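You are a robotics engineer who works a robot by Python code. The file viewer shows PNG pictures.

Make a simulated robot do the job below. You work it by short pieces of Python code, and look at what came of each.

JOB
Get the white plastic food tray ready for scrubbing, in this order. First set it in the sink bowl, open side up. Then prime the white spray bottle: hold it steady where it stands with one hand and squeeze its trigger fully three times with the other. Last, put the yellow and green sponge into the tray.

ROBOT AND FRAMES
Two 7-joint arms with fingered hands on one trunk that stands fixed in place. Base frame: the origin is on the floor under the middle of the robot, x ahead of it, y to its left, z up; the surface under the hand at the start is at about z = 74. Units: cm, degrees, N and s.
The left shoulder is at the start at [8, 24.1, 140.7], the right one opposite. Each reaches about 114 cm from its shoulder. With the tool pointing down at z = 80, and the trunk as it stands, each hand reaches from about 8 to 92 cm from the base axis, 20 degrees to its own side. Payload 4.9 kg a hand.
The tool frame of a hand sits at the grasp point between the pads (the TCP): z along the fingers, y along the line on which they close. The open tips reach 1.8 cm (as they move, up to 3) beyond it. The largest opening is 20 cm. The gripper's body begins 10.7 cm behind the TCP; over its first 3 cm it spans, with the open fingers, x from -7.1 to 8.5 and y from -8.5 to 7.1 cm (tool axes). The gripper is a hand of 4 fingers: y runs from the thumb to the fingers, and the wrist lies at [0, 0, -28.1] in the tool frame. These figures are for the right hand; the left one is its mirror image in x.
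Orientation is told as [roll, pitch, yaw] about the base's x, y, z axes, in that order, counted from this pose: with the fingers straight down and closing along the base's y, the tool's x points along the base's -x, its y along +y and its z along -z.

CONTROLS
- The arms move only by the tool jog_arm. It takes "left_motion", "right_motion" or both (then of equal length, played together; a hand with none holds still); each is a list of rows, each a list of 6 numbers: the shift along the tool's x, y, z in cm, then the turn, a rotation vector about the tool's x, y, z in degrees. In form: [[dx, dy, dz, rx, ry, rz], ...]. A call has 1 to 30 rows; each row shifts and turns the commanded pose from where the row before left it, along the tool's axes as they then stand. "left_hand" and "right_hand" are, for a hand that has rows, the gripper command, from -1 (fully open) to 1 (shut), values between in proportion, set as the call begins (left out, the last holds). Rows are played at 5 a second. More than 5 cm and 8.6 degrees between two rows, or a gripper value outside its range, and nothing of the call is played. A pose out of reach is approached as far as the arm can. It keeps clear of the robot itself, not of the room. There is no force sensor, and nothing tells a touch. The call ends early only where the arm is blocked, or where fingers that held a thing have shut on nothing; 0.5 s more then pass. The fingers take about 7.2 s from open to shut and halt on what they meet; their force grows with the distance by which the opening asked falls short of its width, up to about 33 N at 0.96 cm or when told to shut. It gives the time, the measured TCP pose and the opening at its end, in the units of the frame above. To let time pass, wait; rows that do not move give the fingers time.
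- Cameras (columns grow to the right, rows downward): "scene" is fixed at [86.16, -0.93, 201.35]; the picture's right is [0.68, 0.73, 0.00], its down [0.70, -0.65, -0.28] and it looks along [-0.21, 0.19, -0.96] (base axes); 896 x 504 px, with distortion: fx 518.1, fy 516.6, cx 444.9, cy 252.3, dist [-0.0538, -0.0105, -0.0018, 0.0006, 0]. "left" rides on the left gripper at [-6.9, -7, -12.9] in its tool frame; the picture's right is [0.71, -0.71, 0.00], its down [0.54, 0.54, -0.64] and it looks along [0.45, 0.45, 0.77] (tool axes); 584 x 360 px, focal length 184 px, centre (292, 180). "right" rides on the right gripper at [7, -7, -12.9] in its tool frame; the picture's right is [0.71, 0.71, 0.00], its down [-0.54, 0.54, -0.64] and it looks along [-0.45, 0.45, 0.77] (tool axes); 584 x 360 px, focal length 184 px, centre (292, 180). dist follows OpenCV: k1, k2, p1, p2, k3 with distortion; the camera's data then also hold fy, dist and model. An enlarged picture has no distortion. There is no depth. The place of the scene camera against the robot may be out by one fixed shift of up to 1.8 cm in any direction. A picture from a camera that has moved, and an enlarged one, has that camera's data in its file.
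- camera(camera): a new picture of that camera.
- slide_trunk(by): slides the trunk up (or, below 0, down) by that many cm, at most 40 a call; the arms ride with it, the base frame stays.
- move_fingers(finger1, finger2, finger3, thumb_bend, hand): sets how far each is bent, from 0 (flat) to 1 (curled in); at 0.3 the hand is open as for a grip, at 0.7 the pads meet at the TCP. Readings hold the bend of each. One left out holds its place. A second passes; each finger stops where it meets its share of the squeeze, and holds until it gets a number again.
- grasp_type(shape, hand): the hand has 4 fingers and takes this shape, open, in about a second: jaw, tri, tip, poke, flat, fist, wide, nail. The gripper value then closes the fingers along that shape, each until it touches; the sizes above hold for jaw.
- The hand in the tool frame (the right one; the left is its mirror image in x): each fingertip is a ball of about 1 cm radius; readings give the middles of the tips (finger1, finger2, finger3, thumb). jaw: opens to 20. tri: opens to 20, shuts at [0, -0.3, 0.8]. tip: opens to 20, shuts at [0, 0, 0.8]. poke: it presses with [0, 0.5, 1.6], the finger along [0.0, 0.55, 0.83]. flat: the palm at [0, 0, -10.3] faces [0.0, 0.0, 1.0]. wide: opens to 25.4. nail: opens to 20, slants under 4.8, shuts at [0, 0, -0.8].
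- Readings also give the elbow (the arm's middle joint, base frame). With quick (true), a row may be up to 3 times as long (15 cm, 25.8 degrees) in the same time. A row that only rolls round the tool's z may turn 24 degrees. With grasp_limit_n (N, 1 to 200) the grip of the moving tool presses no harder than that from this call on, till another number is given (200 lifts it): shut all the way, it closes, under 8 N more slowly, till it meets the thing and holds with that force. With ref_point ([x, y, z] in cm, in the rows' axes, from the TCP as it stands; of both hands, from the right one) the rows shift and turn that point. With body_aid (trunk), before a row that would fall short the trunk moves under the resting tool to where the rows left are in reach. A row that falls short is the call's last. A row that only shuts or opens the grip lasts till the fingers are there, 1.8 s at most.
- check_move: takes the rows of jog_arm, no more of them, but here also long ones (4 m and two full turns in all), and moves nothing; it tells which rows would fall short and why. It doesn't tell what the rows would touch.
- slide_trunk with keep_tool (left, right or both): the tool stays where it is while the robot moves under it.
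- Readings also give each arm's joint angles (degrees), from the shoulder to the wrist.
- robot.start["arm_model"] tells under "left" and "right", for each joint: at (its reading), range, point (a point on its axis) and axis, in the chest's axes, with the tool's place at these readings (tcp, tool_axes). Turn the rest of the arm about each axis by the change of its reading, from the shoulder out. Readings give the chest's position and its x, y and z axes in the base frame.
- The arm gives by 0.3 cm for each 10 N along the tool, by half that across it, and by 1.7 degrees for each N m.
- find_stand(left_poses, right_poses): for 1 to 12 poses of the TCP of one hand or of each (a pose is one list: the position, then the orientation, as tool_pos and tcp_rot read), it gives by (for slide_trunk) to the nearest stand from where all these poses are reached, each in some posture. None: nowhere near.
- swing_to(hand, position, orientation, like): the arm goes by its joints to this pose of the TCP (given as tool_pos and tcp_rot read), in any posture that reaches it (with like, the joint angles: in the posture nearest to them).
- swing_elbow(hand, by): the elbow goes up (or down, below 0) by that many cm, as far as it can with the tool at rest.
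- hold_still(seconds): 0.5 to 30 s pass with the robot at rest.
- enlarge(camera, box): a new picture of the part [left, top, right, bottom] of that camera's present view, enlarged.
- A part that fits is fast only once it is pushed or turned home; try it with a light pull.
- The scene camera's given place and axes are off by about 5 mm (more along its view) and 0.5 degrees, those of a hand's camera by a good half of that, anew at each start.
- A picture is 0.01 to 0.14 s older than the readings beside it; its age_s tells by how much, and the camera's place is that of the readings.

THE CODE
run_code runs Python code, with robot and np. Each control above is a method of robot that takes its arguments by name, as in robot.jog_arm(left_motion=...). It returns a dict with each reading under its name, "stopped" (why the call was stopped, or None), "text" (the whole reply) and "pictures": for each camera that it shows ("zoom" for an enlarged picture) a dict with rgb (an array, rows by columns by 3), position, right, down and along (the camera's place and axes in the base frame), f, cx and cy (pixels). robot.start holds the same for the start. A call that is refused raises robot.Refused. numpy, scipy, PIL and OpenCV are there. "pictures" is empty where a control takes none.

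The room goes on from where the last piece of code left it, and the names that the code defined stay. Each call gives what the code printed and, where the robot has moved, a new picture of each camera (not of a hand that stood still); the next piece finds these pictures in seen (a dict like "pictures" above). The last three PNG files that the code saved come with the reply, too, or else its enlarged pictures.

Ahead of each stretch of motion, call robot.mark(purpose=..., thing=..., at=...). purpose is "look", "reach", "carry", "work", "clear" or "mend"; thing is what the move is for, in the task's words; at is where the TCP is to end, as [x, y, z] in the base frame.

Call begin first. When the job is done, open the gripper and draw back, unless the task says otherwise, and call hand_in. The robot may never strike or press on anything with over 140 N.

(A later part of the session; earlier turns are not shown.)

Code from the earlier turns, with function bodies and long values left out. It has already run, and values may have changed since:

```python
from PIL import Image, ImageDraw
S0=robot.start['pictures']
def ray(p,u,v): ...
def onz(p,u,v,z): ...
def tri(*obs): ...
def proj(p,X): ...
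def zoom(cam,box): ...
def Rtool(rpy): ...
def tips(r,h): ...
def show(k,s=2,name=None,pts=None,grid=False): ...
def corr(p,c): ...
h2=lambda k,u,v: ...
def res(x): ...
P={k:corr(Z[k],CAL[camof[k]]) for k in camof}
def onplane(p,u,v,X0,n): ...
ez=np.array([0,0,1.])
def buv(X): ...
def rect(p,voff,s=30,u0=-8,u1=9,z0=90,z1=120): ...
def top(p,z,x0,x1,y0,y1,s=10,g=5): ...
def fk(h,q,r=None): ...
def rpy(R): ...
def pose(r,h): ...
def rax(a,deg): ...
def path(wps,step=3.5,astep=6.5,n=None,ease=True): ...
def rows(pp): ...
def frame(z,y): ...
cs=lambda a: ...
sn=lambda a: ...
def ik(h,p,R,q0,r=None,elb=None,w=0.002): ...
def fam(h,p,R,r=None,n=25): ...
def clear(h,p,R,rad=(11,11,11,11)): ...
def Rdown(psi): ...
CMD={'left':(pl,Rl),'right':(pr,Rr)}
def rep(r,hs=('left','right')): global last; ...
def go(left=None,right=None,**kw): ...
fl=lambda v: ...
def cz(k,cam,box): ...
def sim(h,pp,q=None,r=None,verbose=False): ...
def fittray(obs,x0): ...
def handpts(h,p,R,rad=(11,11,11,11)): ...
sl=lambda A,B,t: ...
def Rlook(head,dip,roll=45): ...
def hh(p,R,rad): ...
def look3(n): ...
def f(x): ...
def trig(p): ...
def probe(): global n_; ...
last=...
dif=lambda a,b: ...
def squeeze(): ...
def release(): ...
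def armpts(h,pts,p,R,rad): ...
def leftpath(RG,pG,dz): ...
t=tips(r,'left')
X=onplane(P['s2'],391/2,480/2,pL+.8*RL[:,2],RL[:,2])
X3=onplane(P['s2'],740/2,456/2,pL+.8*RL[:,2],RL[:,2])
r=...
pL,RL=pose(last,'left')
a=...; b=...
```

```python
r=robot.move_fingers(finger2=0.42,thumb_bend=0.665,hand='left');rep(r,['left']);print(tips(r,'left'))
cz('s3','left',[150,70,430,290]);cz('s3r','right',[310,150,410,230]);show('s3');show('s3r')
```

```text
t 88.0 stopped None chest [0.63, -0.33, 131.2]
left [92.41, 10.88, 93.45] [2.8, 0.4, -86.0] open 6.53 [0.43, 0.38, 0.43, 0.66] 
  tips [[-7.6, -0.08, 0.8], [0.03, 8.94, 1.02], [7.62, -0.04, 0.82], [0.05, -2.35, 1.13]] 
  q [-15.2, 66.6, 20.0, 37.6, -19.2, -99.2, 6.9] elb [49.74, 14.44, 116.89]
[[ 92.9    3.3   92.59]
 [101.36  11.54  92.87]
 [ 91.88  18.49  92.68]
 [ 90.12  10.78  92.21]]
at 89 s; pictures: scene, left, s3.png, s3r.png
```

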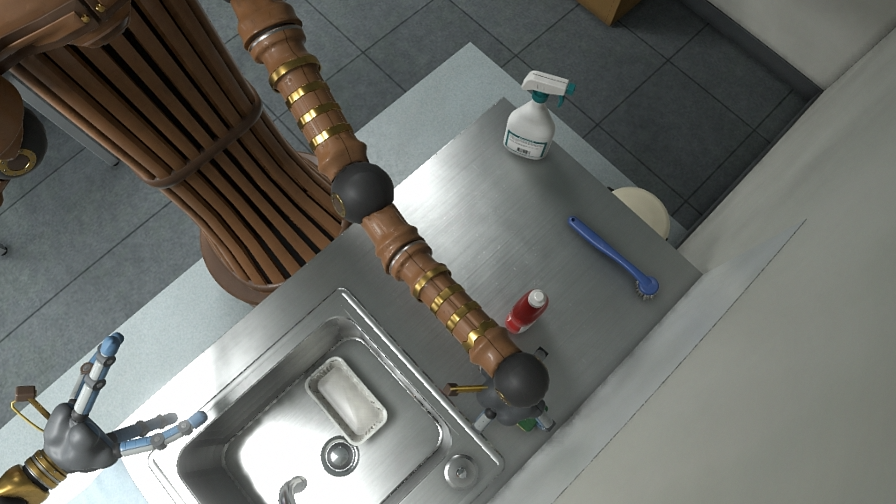

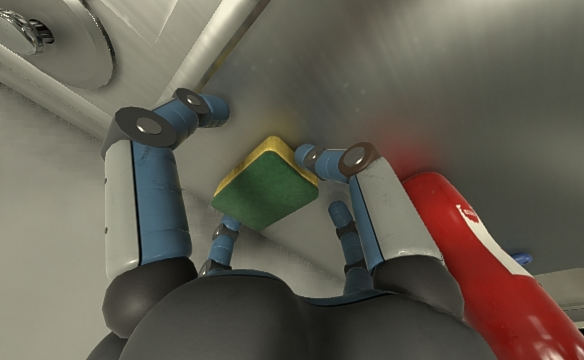

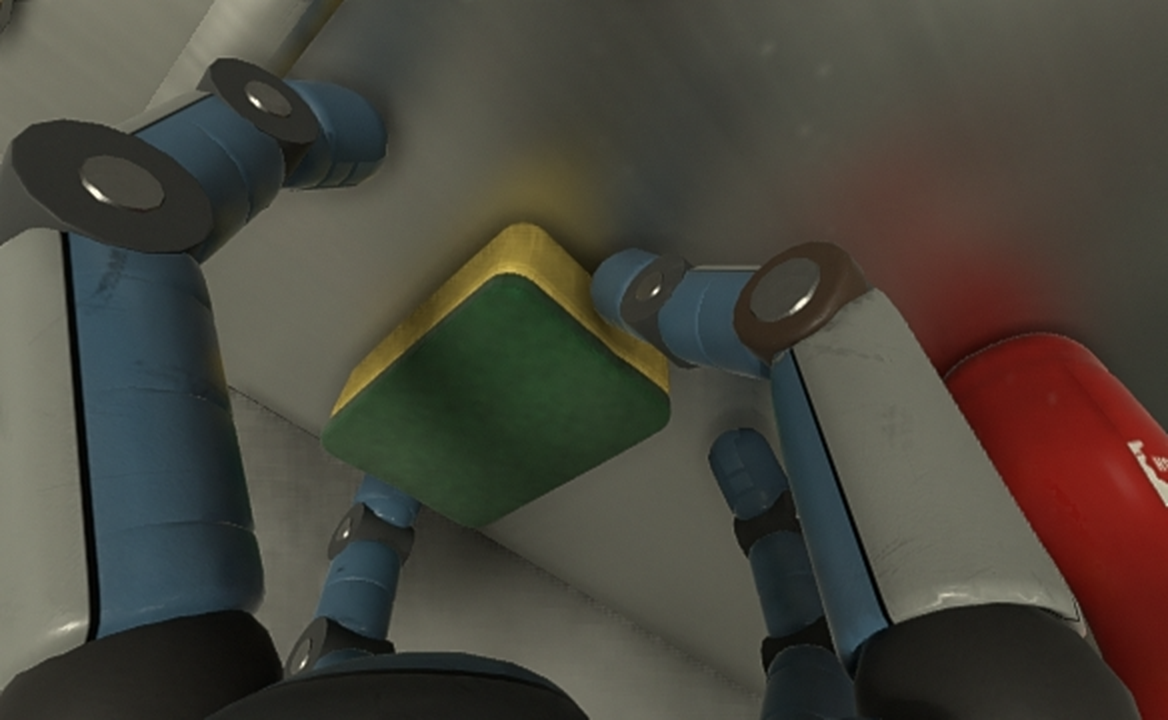

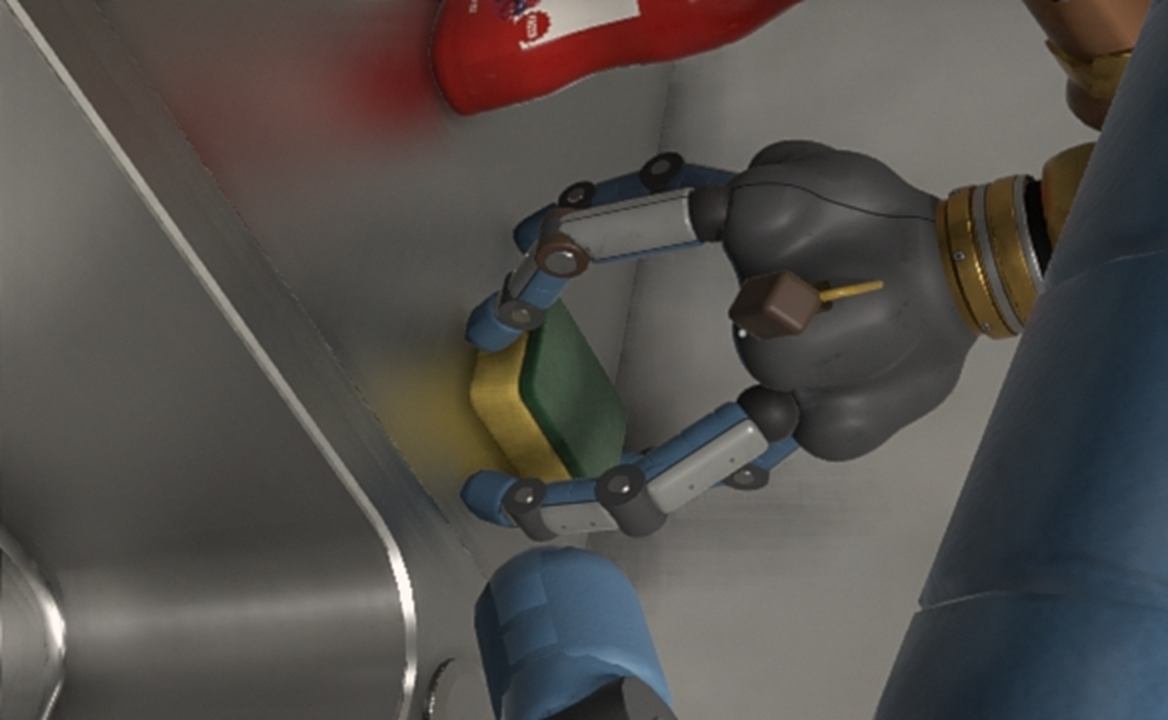

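```python
robot.mark(purpose='carry',thing='yellow and green sponge',at=[66.4,-15.9,76.7])
r=robot.slide_trunk(by=9.55);rep(r,['left'])
for h in CMD: CMD[h]=(CMD[h][0]+9.55*ez,CMD[h][1])
cz('s4','left',[150,70,430,290]);cz('s4r','right',[310,150,410,230]);show('s4');show('s4r')
```

```text
t 90.3 stopped None chest [0.69, -0.4, 140.59]
left [92.5, 10.85, 102.75] [2.8, 0.4, -86.0] open 6.44 [0.43, 0.41, 0.43, 0.66] 
  tips [[-7.6, -0.08, 0.8], [-0.07, 8.25, 0.77], [7.62, -0.04, 0.82], [0.03, -2.06, 0.91]] 
  q [-15.4, 66.7, 20.5, 37.5, -19.7, -99.0, 6.8] elb [49.49, 14.13, 126.39]
at 90 s; pictures: scene, right, left, s4.png, s4r.png
```

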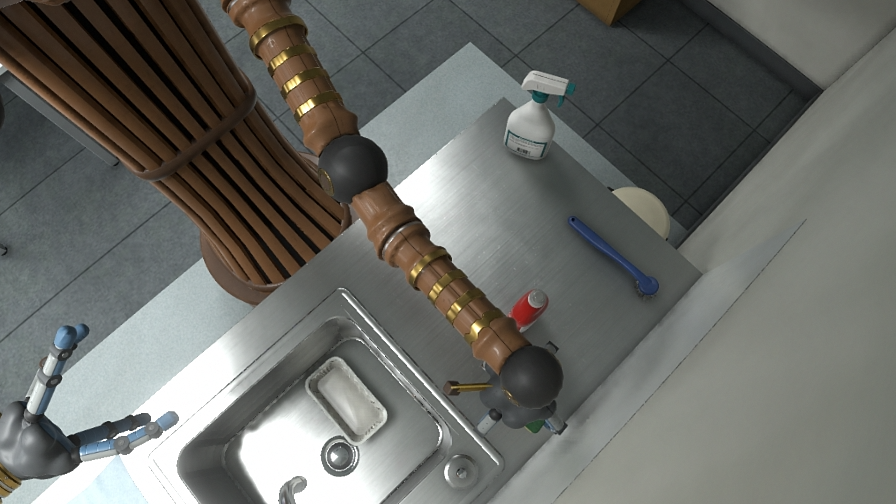

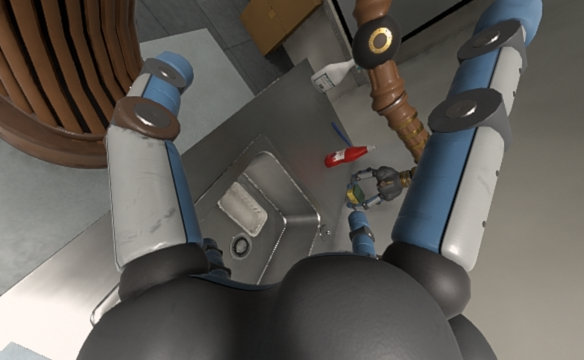

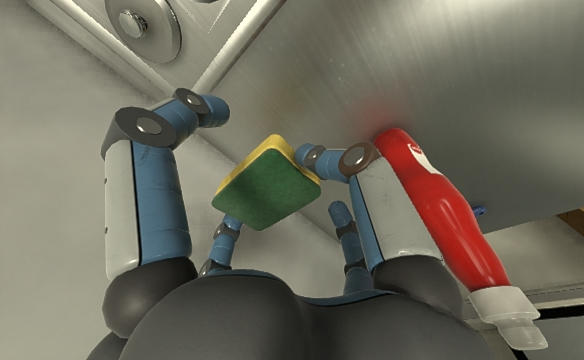

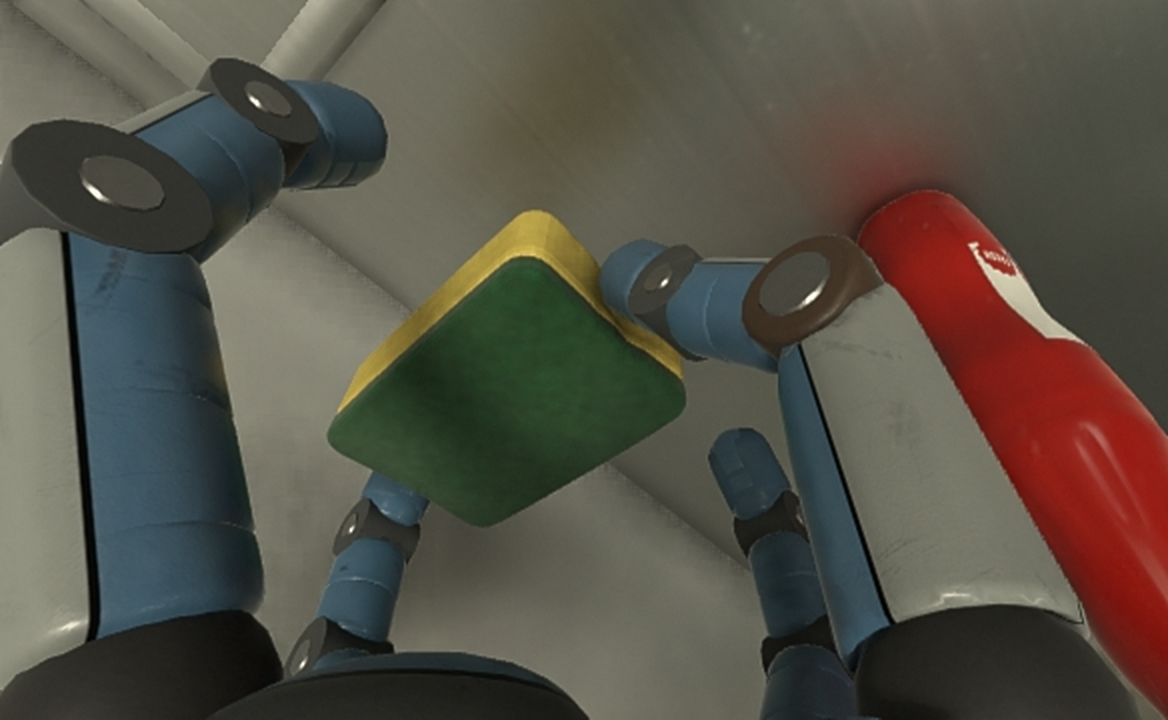

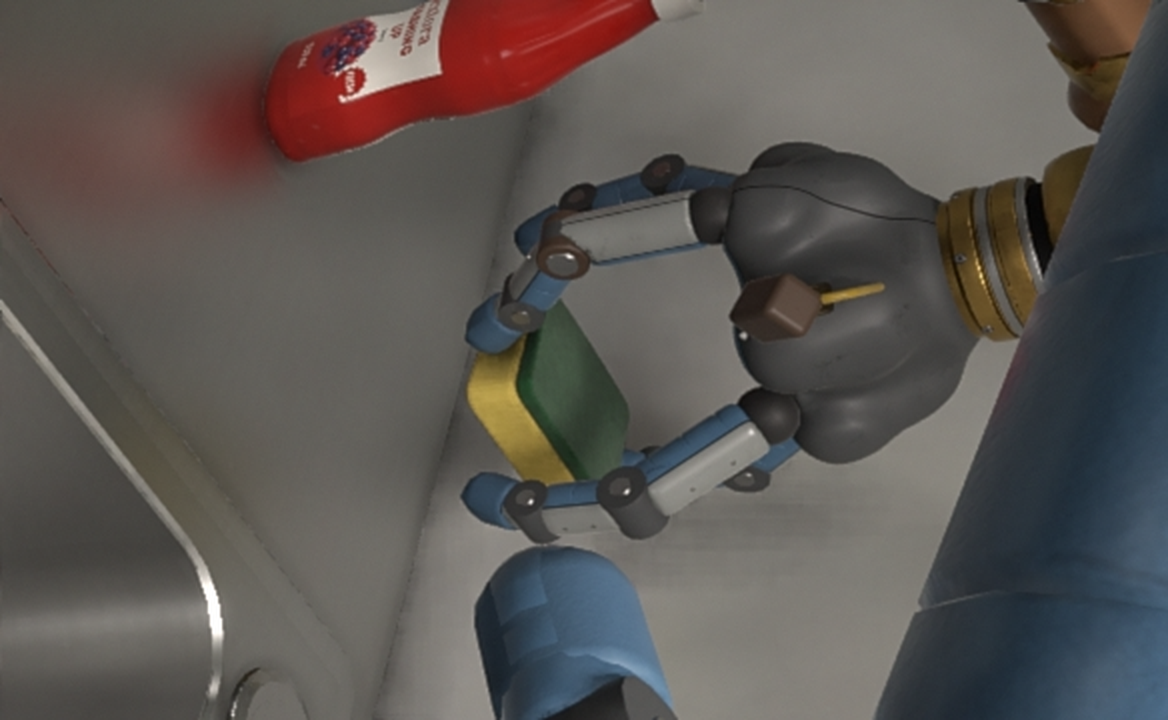

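```python
RT=Rlook(-.5,87,90);pT=np.array([66.9,-15.8,0])
WL=[CMD['left'],(np.array([83,2,100.5]),Rlook(2,84,90)),(np.array([69.5,-13,96.5]),Rlook(0,82,90)),(pT+[.3,0,90],Rlook(-.5,85,90)),(pT+81.3*ez,RT)]
pp=path(WL,step=3);o=sim('left',pp)
def sinkclr(p,R):
    X,r_=handpts('left',p,R,[7.7,8.3,7.7,2.3])
    wall=np.minimum.reduce([X[:,0]-56,92.5-X[:,0],-3-X[:,1]]);d=np.hypot(np.maximum(wall,0),np.maximum(X[:,2]-91.6,0))-r_
    tp=np.linalg.norm(np.c_[np.minimum(X[:,0]-78.8,0),X[:,1]+25.7,np.minimum(X[:,2]-109,0)],axis=1)-r_-1.4
    return round(d.min(),1),round(tp.min(),1)
for (p,R),(q,e,pts) in zip(pp[1:],o):print(p.round(0),q.round(0),pts[3].round(0),*sinkclr(p,R),clear('left',p,R,[7.7,8.3,7.7,2.3])[2])
c=robot.check_move(left_motion=rows(pp));print(c['text'])
if c['text'].startswith('every row') and min(min(sinkclr(p,R)) for p,R in pp)>1.2:
    r=go(pp)
    cz('s5','left',[120,50,460,290]);cz('s5s','scene',[280,345,420,470]);show('s5');show('s5s')
    top(P['s5'],76.7,54,84,-28,0,30,2).save('tkt.png')
```

```text
[ 92.  10. 103.] [-16.  66.  21.  38. -19. -99.   7.] [ 49.  14. 126.] 9.3 23.5 3.9
[ 90.   9. 103.] [ -18.   62.   21.   46.  -19. -102.    6.] [ 48.  12. 123.] 8.9 22.0 3.2
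[ 88.   7. 102.] [ -21.   58.   21.   53.  -19. -104.    7.] [ 46.  11. 120.] 8.3 20.4 3.2
[ 86.   5. 101.] [ -24.   55.   21.   59.  -19. -106.    7.] [ 44.  10. 118.] 7.7 18.7 4.1
[ 84.   3. 101.] [ -26.   52.   21.   64.  -18. -107.    8.] [ 43.   9. 116.] 7.2 17.0 5.7
[ 83.   2. 100.] [ -28.   50.   21.   68.  -18. -109.    9.] [ 41.   8. 115.] 6.7 15.3 7.6
[ 81.  -0. 100.] [ -30.   48.   21.   71.  -18. -109.   10.] [ 39.   7. 113.] 6.2 13.5 9.8
[ 79.  -2. 100.] [ -33.   46.   21.   74.  -18. -110.   11.] [ 38.   6. 112.] 5.8 11.8 12.1
[77. -4. 99.] [ -35.   44.   20.   76.  -18. -111.   13.] [ 37.   5. 111.] 5.6 10.2 14.5
[76. -6. 99.] [ -37.   43.   20.   78.  -18. -111.   15.] [ 35.   5. 111.] 5.4 9.0 16.9
[74. -8. 99.] [ -39.   42.   20.   80.  -17. -112.   16.] [ 34.   4. 110.] 5.0 8.3 19.4
[ 72. -10.  98.] [ -42.   41.   20.   81.  -17. -112.   18.] [ 33.   4. 109.] 4.5 8.2 21.9
[ 71. -12.  97.] [ -44.   39.   20.   82.  -17. -112.   20.] [ 32.   3. 109.] 3.9 8.7 24.3
[ 69. -13.  96.] [ -46.   38.   20.   82.  -17. -111.   22.] [ 31.   3. 108.] 3.5 8.2 26.6
[ 68. -15.  94.] [ -47.   38.   20.   80.  -16. -109.   24.] [ 30.   3. 108.] 3.3 8.0 28.1
[ 67. -16.  92.] [ -47.   37.   20.   78.  -15. -108.   25.] [ 29.   3. 107.] 3.2 8.2 29.1
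[ 67. -16.  89.] [ -47.   37.   21.   75.  -15. -105.   25.] [ 29.   3. 107.] 2.6 9.2 29.4
[ 67. -16.  86.] [ -47.   36.   21.   73.  -14. -103.   26.] [ 29.   3. 107.] 1.9 10.6 29.4
[ 67. -16.  84.] [ -47.   36.   21.   70.  -14. -100.   26.] [ 29.   3. 106.] 1.9 10.9 29.4
[ 67. -16.  82.] [-47.  35.  21.  68. -14. -98.  26.] [ 29.   4. 106.] 1.9 10.8 29.4
[ 67. -16.  81.] [-47.  35.  21.  67. -14. -97.  26.] [ 29.   4. 106.] 1.9 10.7 29.4
every row is in reach
left fingertips at the last pose, as now bent (base frame): [[66.7, -23.4, 80.2], [75.0, -15.9, 80.6], [66.8, -8.2, 80.2], [64.6, -15.8, 80.0]]
t 95.6 stopped None chest [0.49, -0.47, 140.6]
left [66.75, -15.98, 81.12] [2.9, 0.3, -90.5] open 6.44 [0.43, 0.41, 0.43, 0.66] 
  tips [[-7.6, -0.08, 0.8], [-0.07, 8.25, 0.77], [7.62, -0.04, 0.82], [0.03, -2.06, 0.91]] 
  q [-46.9, 34.9, 20.6, 67.3, -13.3, -97.5, 26.9] elb [28.79, 3.86, 106.24]
at 96 s; pictures: scene, left, s5.png, s5s.png, tkt.png
```

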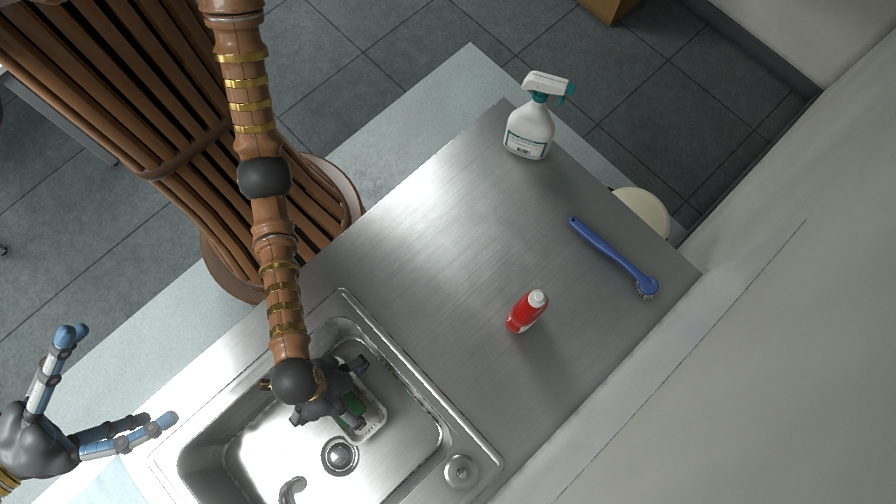

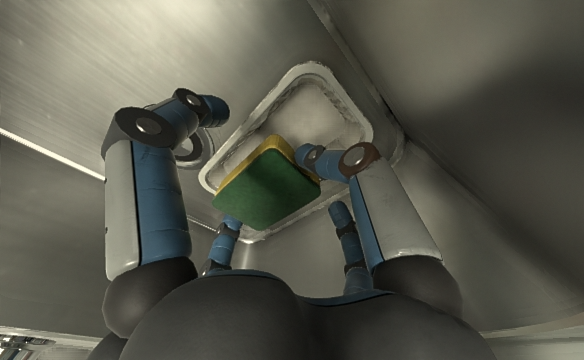

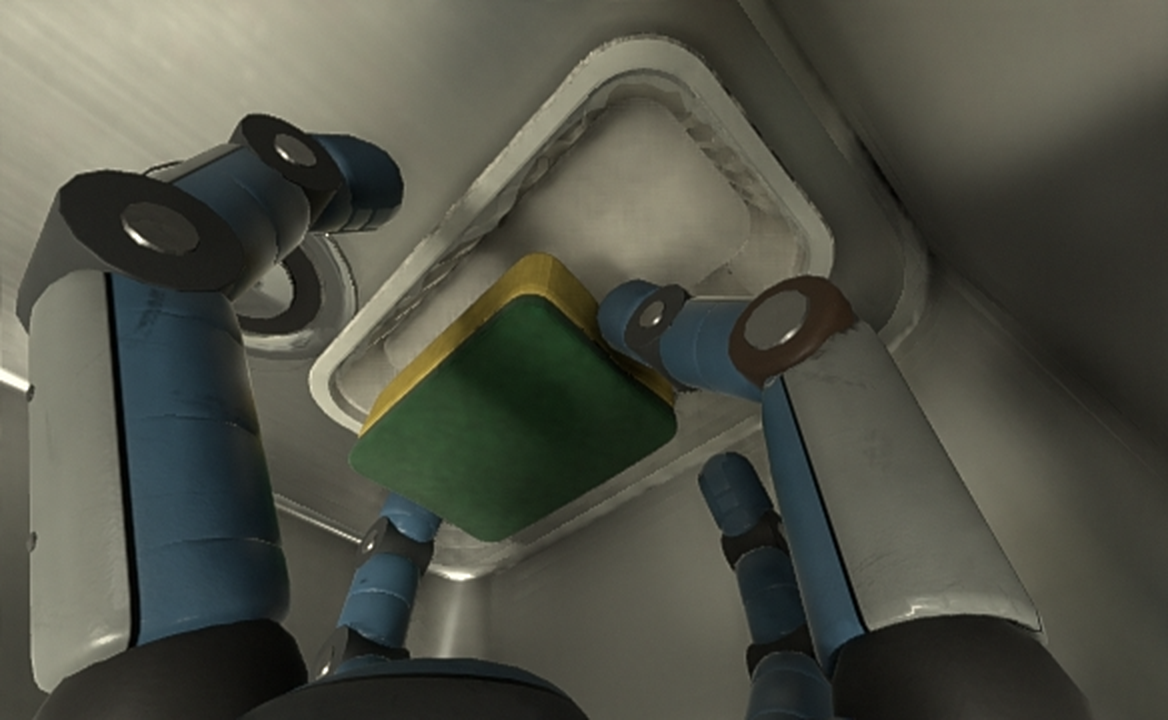

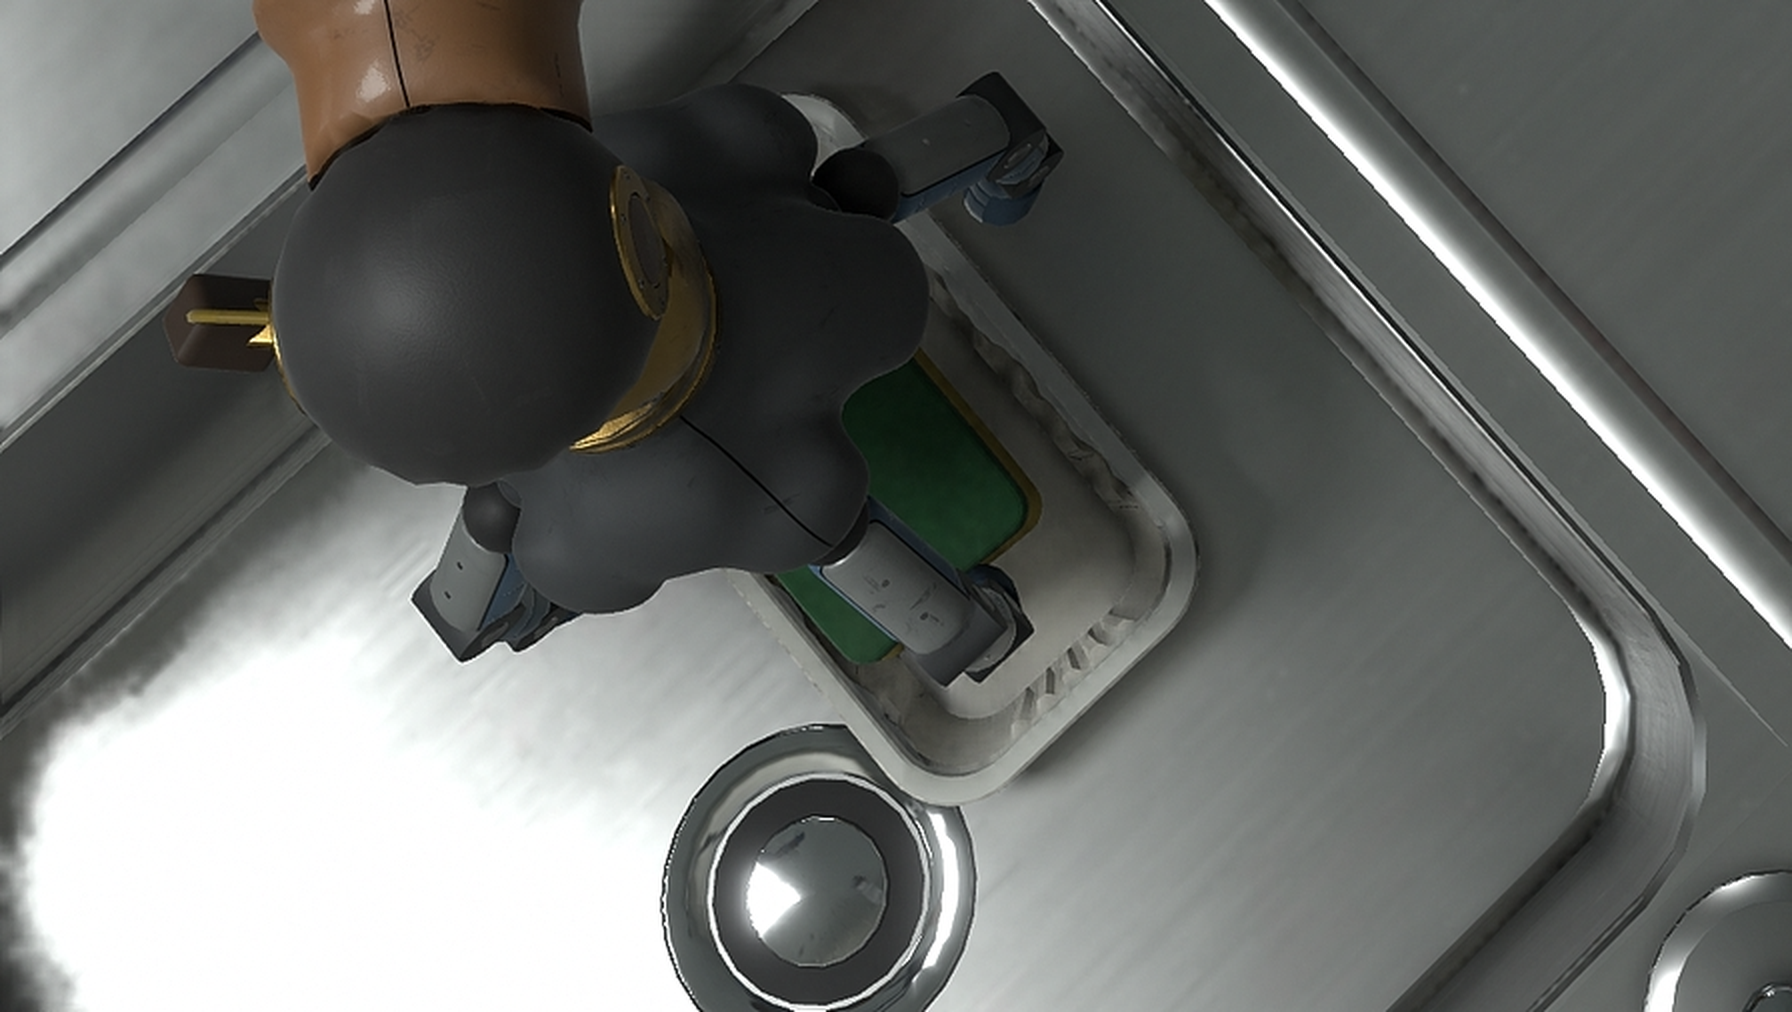

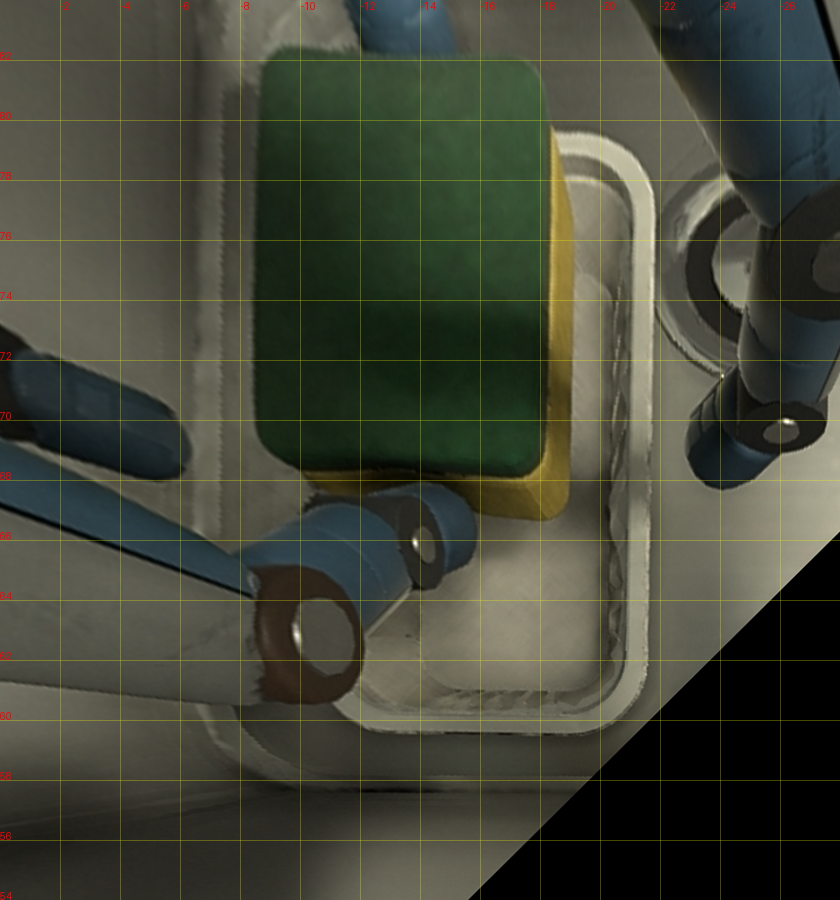

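```python
p_,R_=CMD['left']
r=go(path([CMD['left'],(p_+[0,-.05,-4.45],R_)],n=5))
robot.mark(purpose='clear',thing='yellow and green sponge',at=[66,-8,108])
r=robot.move_fingers(finger2=0.36,thumb_bend=0.59,hand='left');rep(r,['left']);print(tips(r,'left'))
cz('s6','left',[120,50,460,290]);cz('s6s','scene',[280,345,420,470]);show('s6');show('s6s')
```

```text
t 96.9 stopped None chest [0.5, -0.47, 140.6]
left [66.77, -16.03, 76.68] [2.9, 0.3, -90.5] open 6.44 [0.43, 0.41, 0.43, 0.66] 
  tips [[-7.6, -0.08, 0.8], [-0.07, 8.25, 0.77], [7.62, -0.04, 0.82], [0.03, -2.06, 0.91]] 
  q [-46.1, 34.6, 20.5, 61.5, -13.0, -91.6, 27.7] elb [28.79, 4.49, 105.83]
t 97.9 stopped None chest [0.49, -0.47, 140.6]
left [66.77, -16.02, 76.71] [2.9, 0.3, -90.5] open 6.98 [0.43, 0.36, 0.43, 0.59] 
  tips [[-7.6, -0.08, 0.8], [0.01, 9.42, 0.93], [7.62, -0.04, 0.82], [-0.06, -3.68, 0.78]] 
  q [-46.2, 34.5, 20.5, 61.6, -13.0, -91.6, 27.6] elb [28.79, 4.49, 105.83]
[[ 66.66 -23.62  75.87]
 [ 76.22 -16.09  76.26]
 [ 66.84  -8.4   75.93]
 [ 63.13 -16.04  75.74]]
at 98 s; pictures: scene, left, s6.png, s6s.png
```

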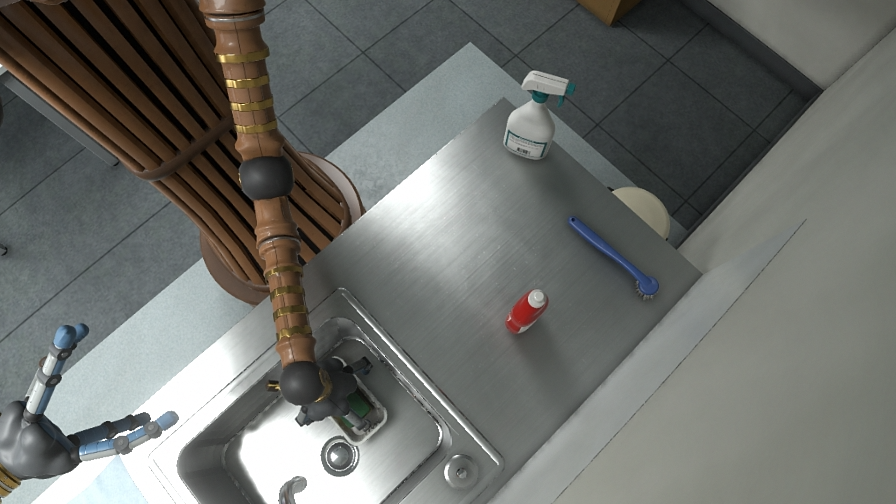

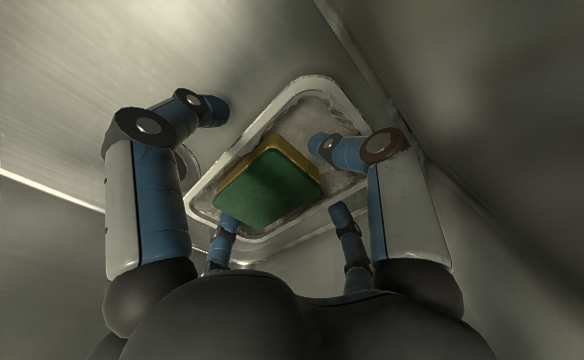

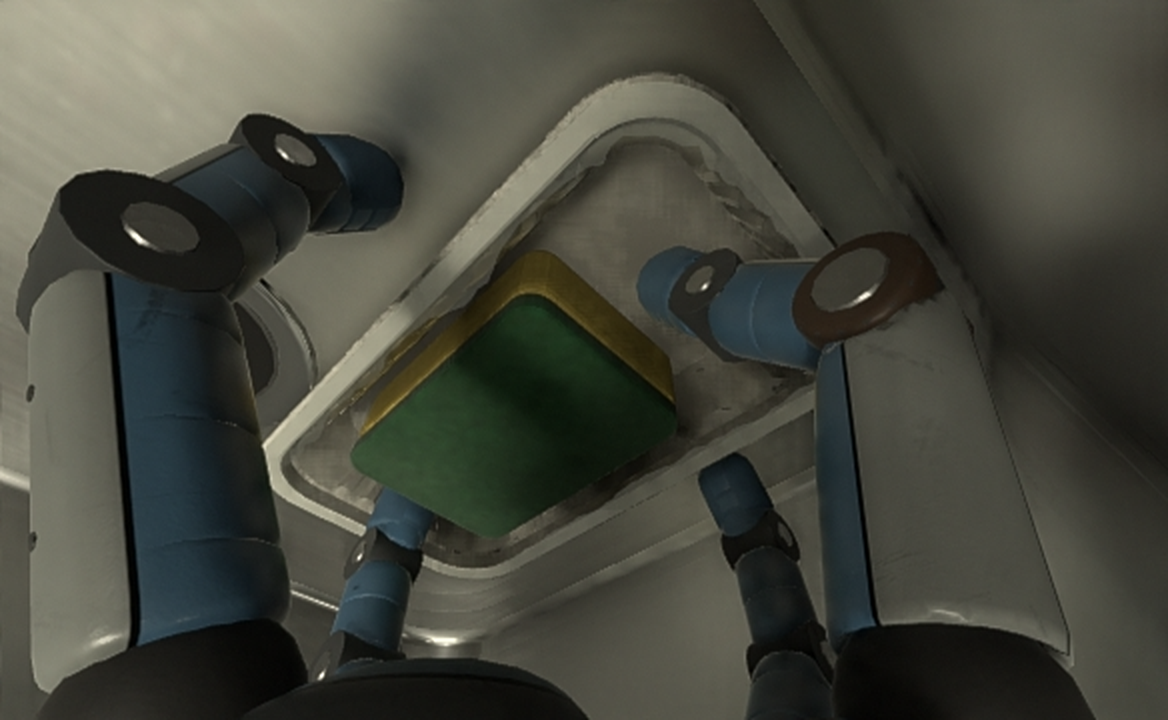

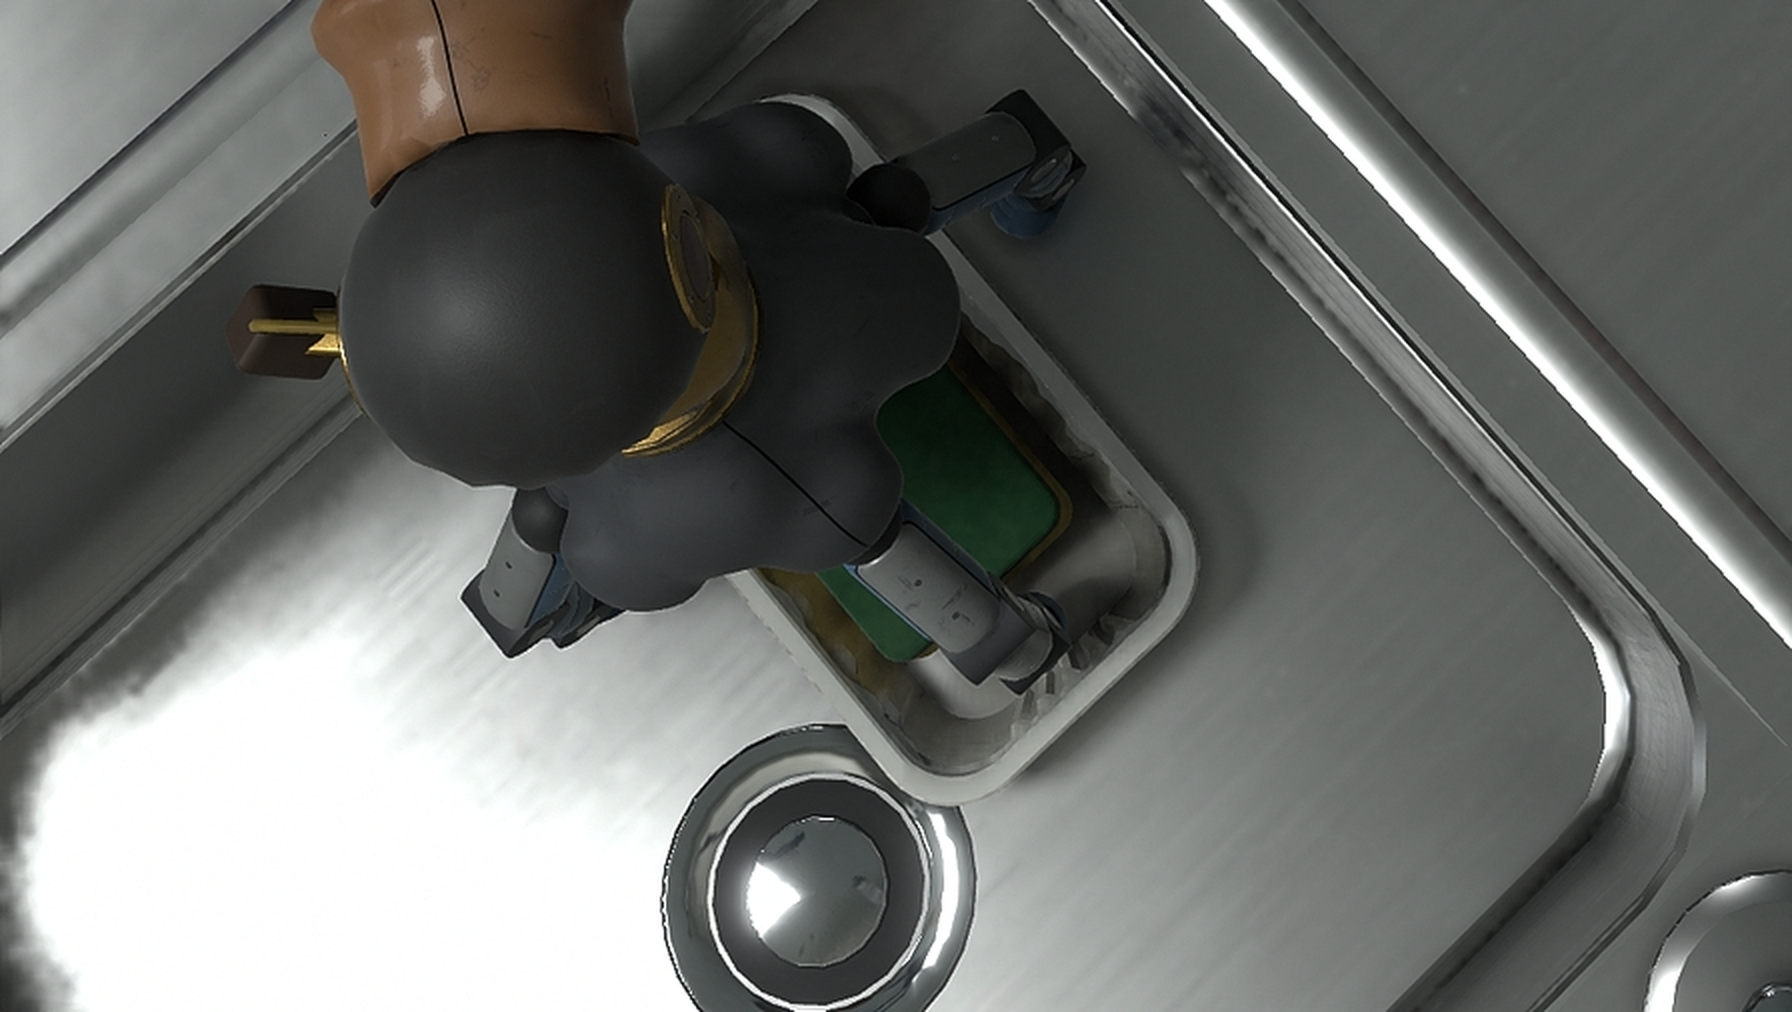

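```python
p_,R_=CMD['left']
pE=np.array([67,4,105.]);RE=Rlook(5,60,90)
robot.mark(purpose='clear',thing='yellow and green sponge',at=fl(pE))
p1=path([CMD['left'],(p_+[0,0,6],R_),(p_+[1.5,.5,17.5],Rlook(0,82,90))])
p2=path([p1[-1],(np.array([68.5,-10,101.]),Rlook(1,73,90)),(pE,RE)])
print([sinkclr(p,R) for p,R in p1+p2]);c=robot.check_move(left_motion=rows(p1+p2[1:]));print(c['text'])
if c['text'].startswith('every row'):
    r=go(p1)
    if r['stopped'] is None: r=go(p2,left_hand=-1)
cz('f1','scene',[290,345,410,460]);cz('f2','scene',[470,55,600,168]);show('f1',1);show('f2',1)
a=robot.camera(camera='scene')['pictures']['scene']['rgb']
Image.fromarray((a//2+S0['scene']['rgb']//2)).resize((1792,1008)).save('blend.png')
```

```text
[(np.float64(1.4), np.float64(11.2)), (np.float64(1.4), np.float64(11.0)), (np.float64(1.7), np.float64(10.7)), (np.float64(1.9), np.float64(10.7)), (np.float64(1.9), np.float64(10.6)), (np.float64(2.5), np.float64(9.1)), (np.float64(3.2), np.float64(8.0)), (np.float64(3.7), np.float64(7.6)), (np.float64(3.9), np.float64(7.5)), (np.float64(3.9), np.float64(7.5)), (np.float64(4.0), np.float64(8.1)), (np.float64(4.7), np.float64(9.3)), (np.float64(6.3), np.float64(10.2)), (np.float64(7.9), np.float64(11.0)), (np.float64(9.1), np.float64(12.5)), (np.float64(9.4), np.float64(14.4)), (np.float64(10.0), np.float64(16.7)), (np.float64(10.4), np.float64(19.1)), (np.float64(10.5), np.float64(20.7)), (np.float64(10.5), np.float64(21.5))]
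every row is in reach
left fingertips at the last pose, as now bent (base frame): [[67.9, -3.6, 104.0], [75.3, 4.7, 108.7], [66.5, 11.5, 104.1], [64.0, 3.7, 102.2]]
t 99.9 stopped None chest [0.49, -0.48, 140.61]
left [68.21, -15.72, 94.02] [7.7, 0.2, -89.6] open 7.02 [0.43, 0.36, 0.43, 0.59] 
  tips [[-7.6, -0.08, 0.8], [0.01, 9.42, 0.93], [7.62, -0.04, 0.82], [-0.06, -3.68, 0.78]] 
  q [-47.2, 37.6, 19.0, 80.6, -16.5, -109.0, 25.1] elb [29.75, 3.0, 107.86]
t 102.3 stopped None chest [0.49, -0.36, 140.57]
left [66.78, 3.65, 104.74] [30.0, -0.1, -84.9] open 19.82 [0.3, 0.3, 0.3, 0.29] 
  tips [[-10.97, -0.02, 0.77], [0.04, 11.01, 0.81], [11.02, -0.02, 0.76], [0.03, -11.06, 0.81]] 
  q [-40.1, 21.4, 17.1, 119.6, -20.9, -110.9, 15.1] elb [24.09, 12.33, 100.21]
at 102 s; pictures: scene, left, f1.png, f2.png, blend.png
```

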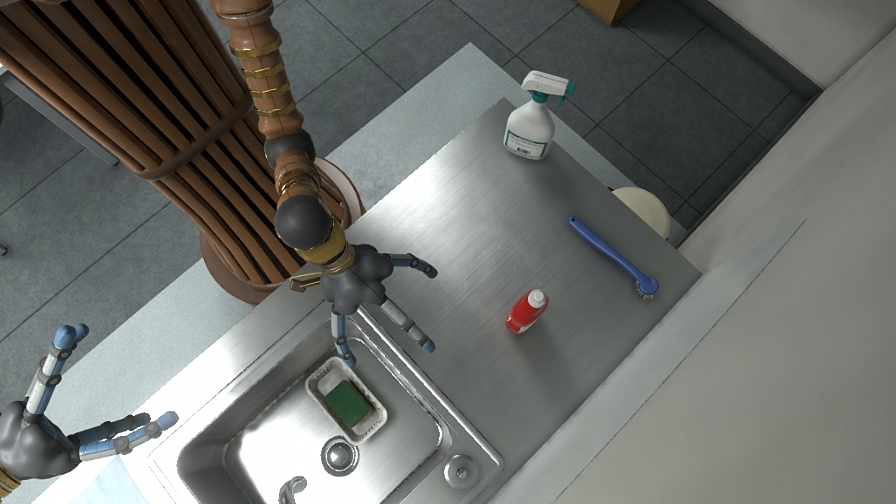

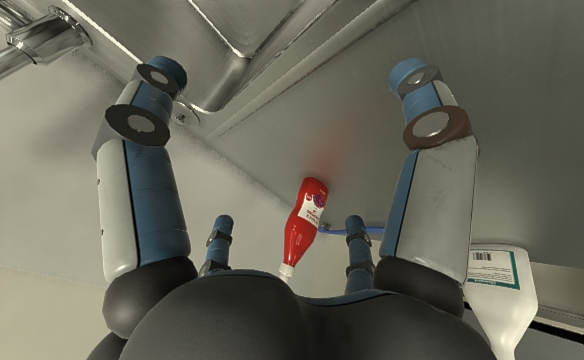

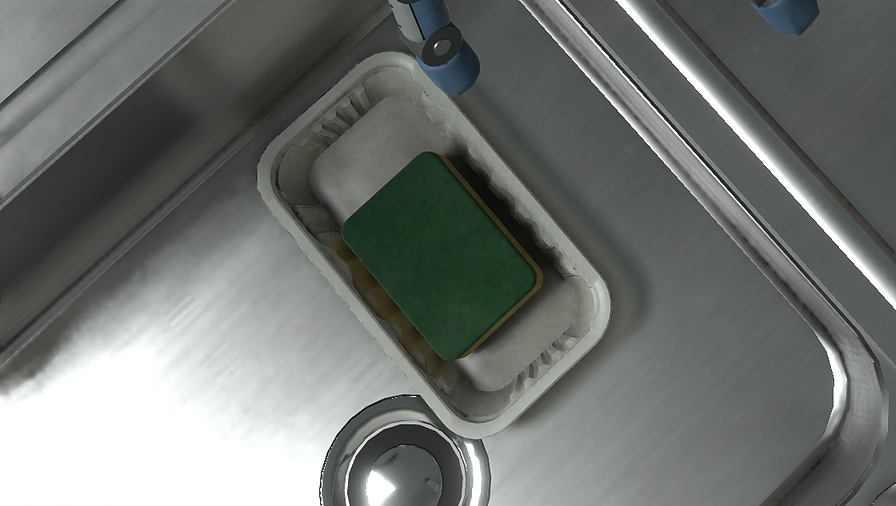

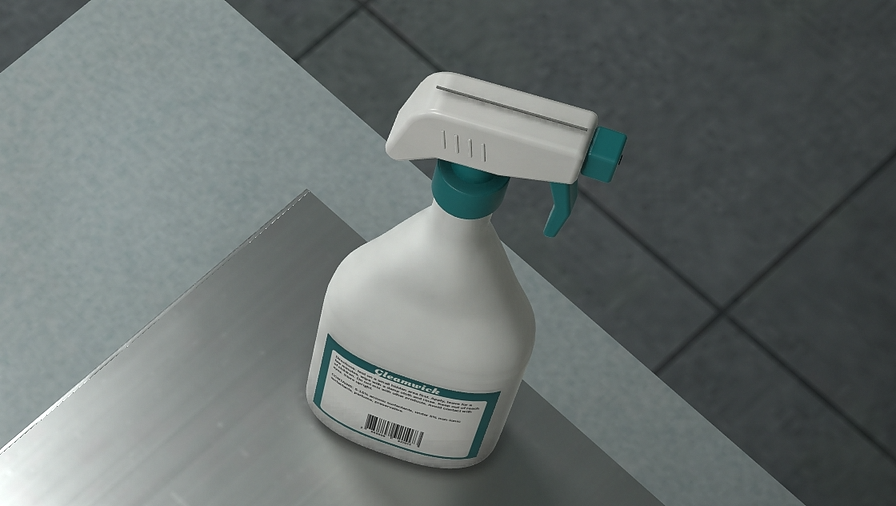

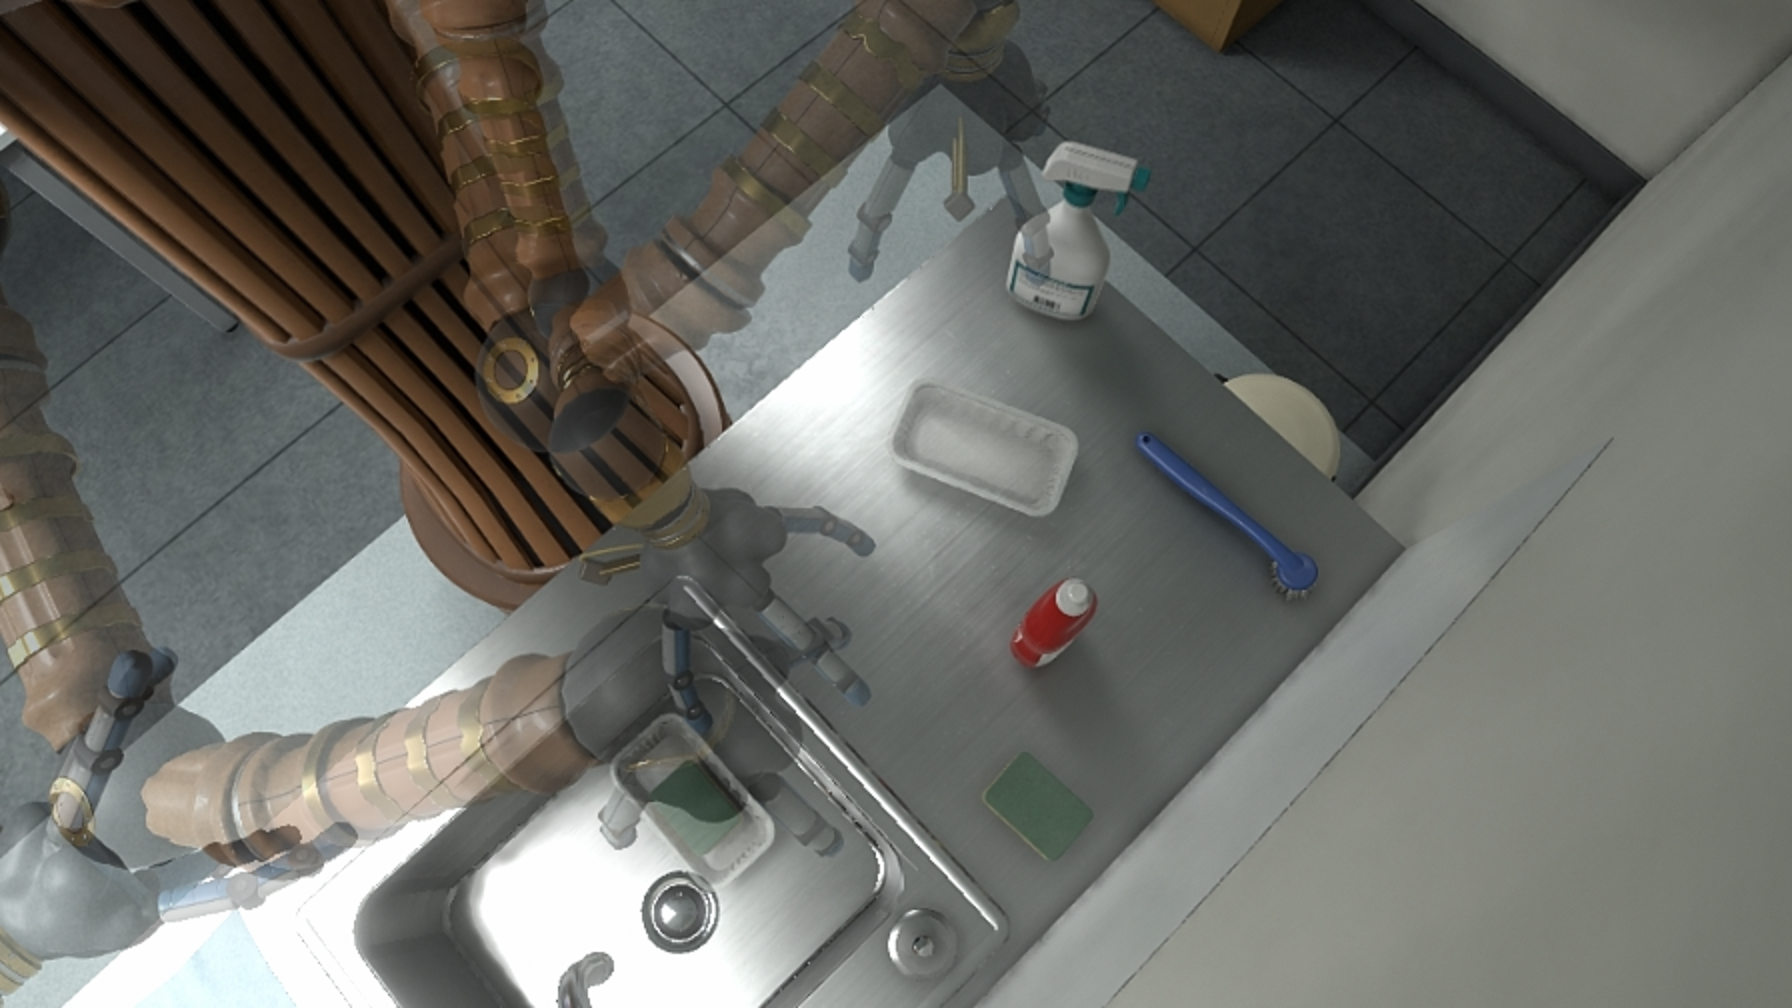

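Request:
hand_in()

```text
Handed in.
```

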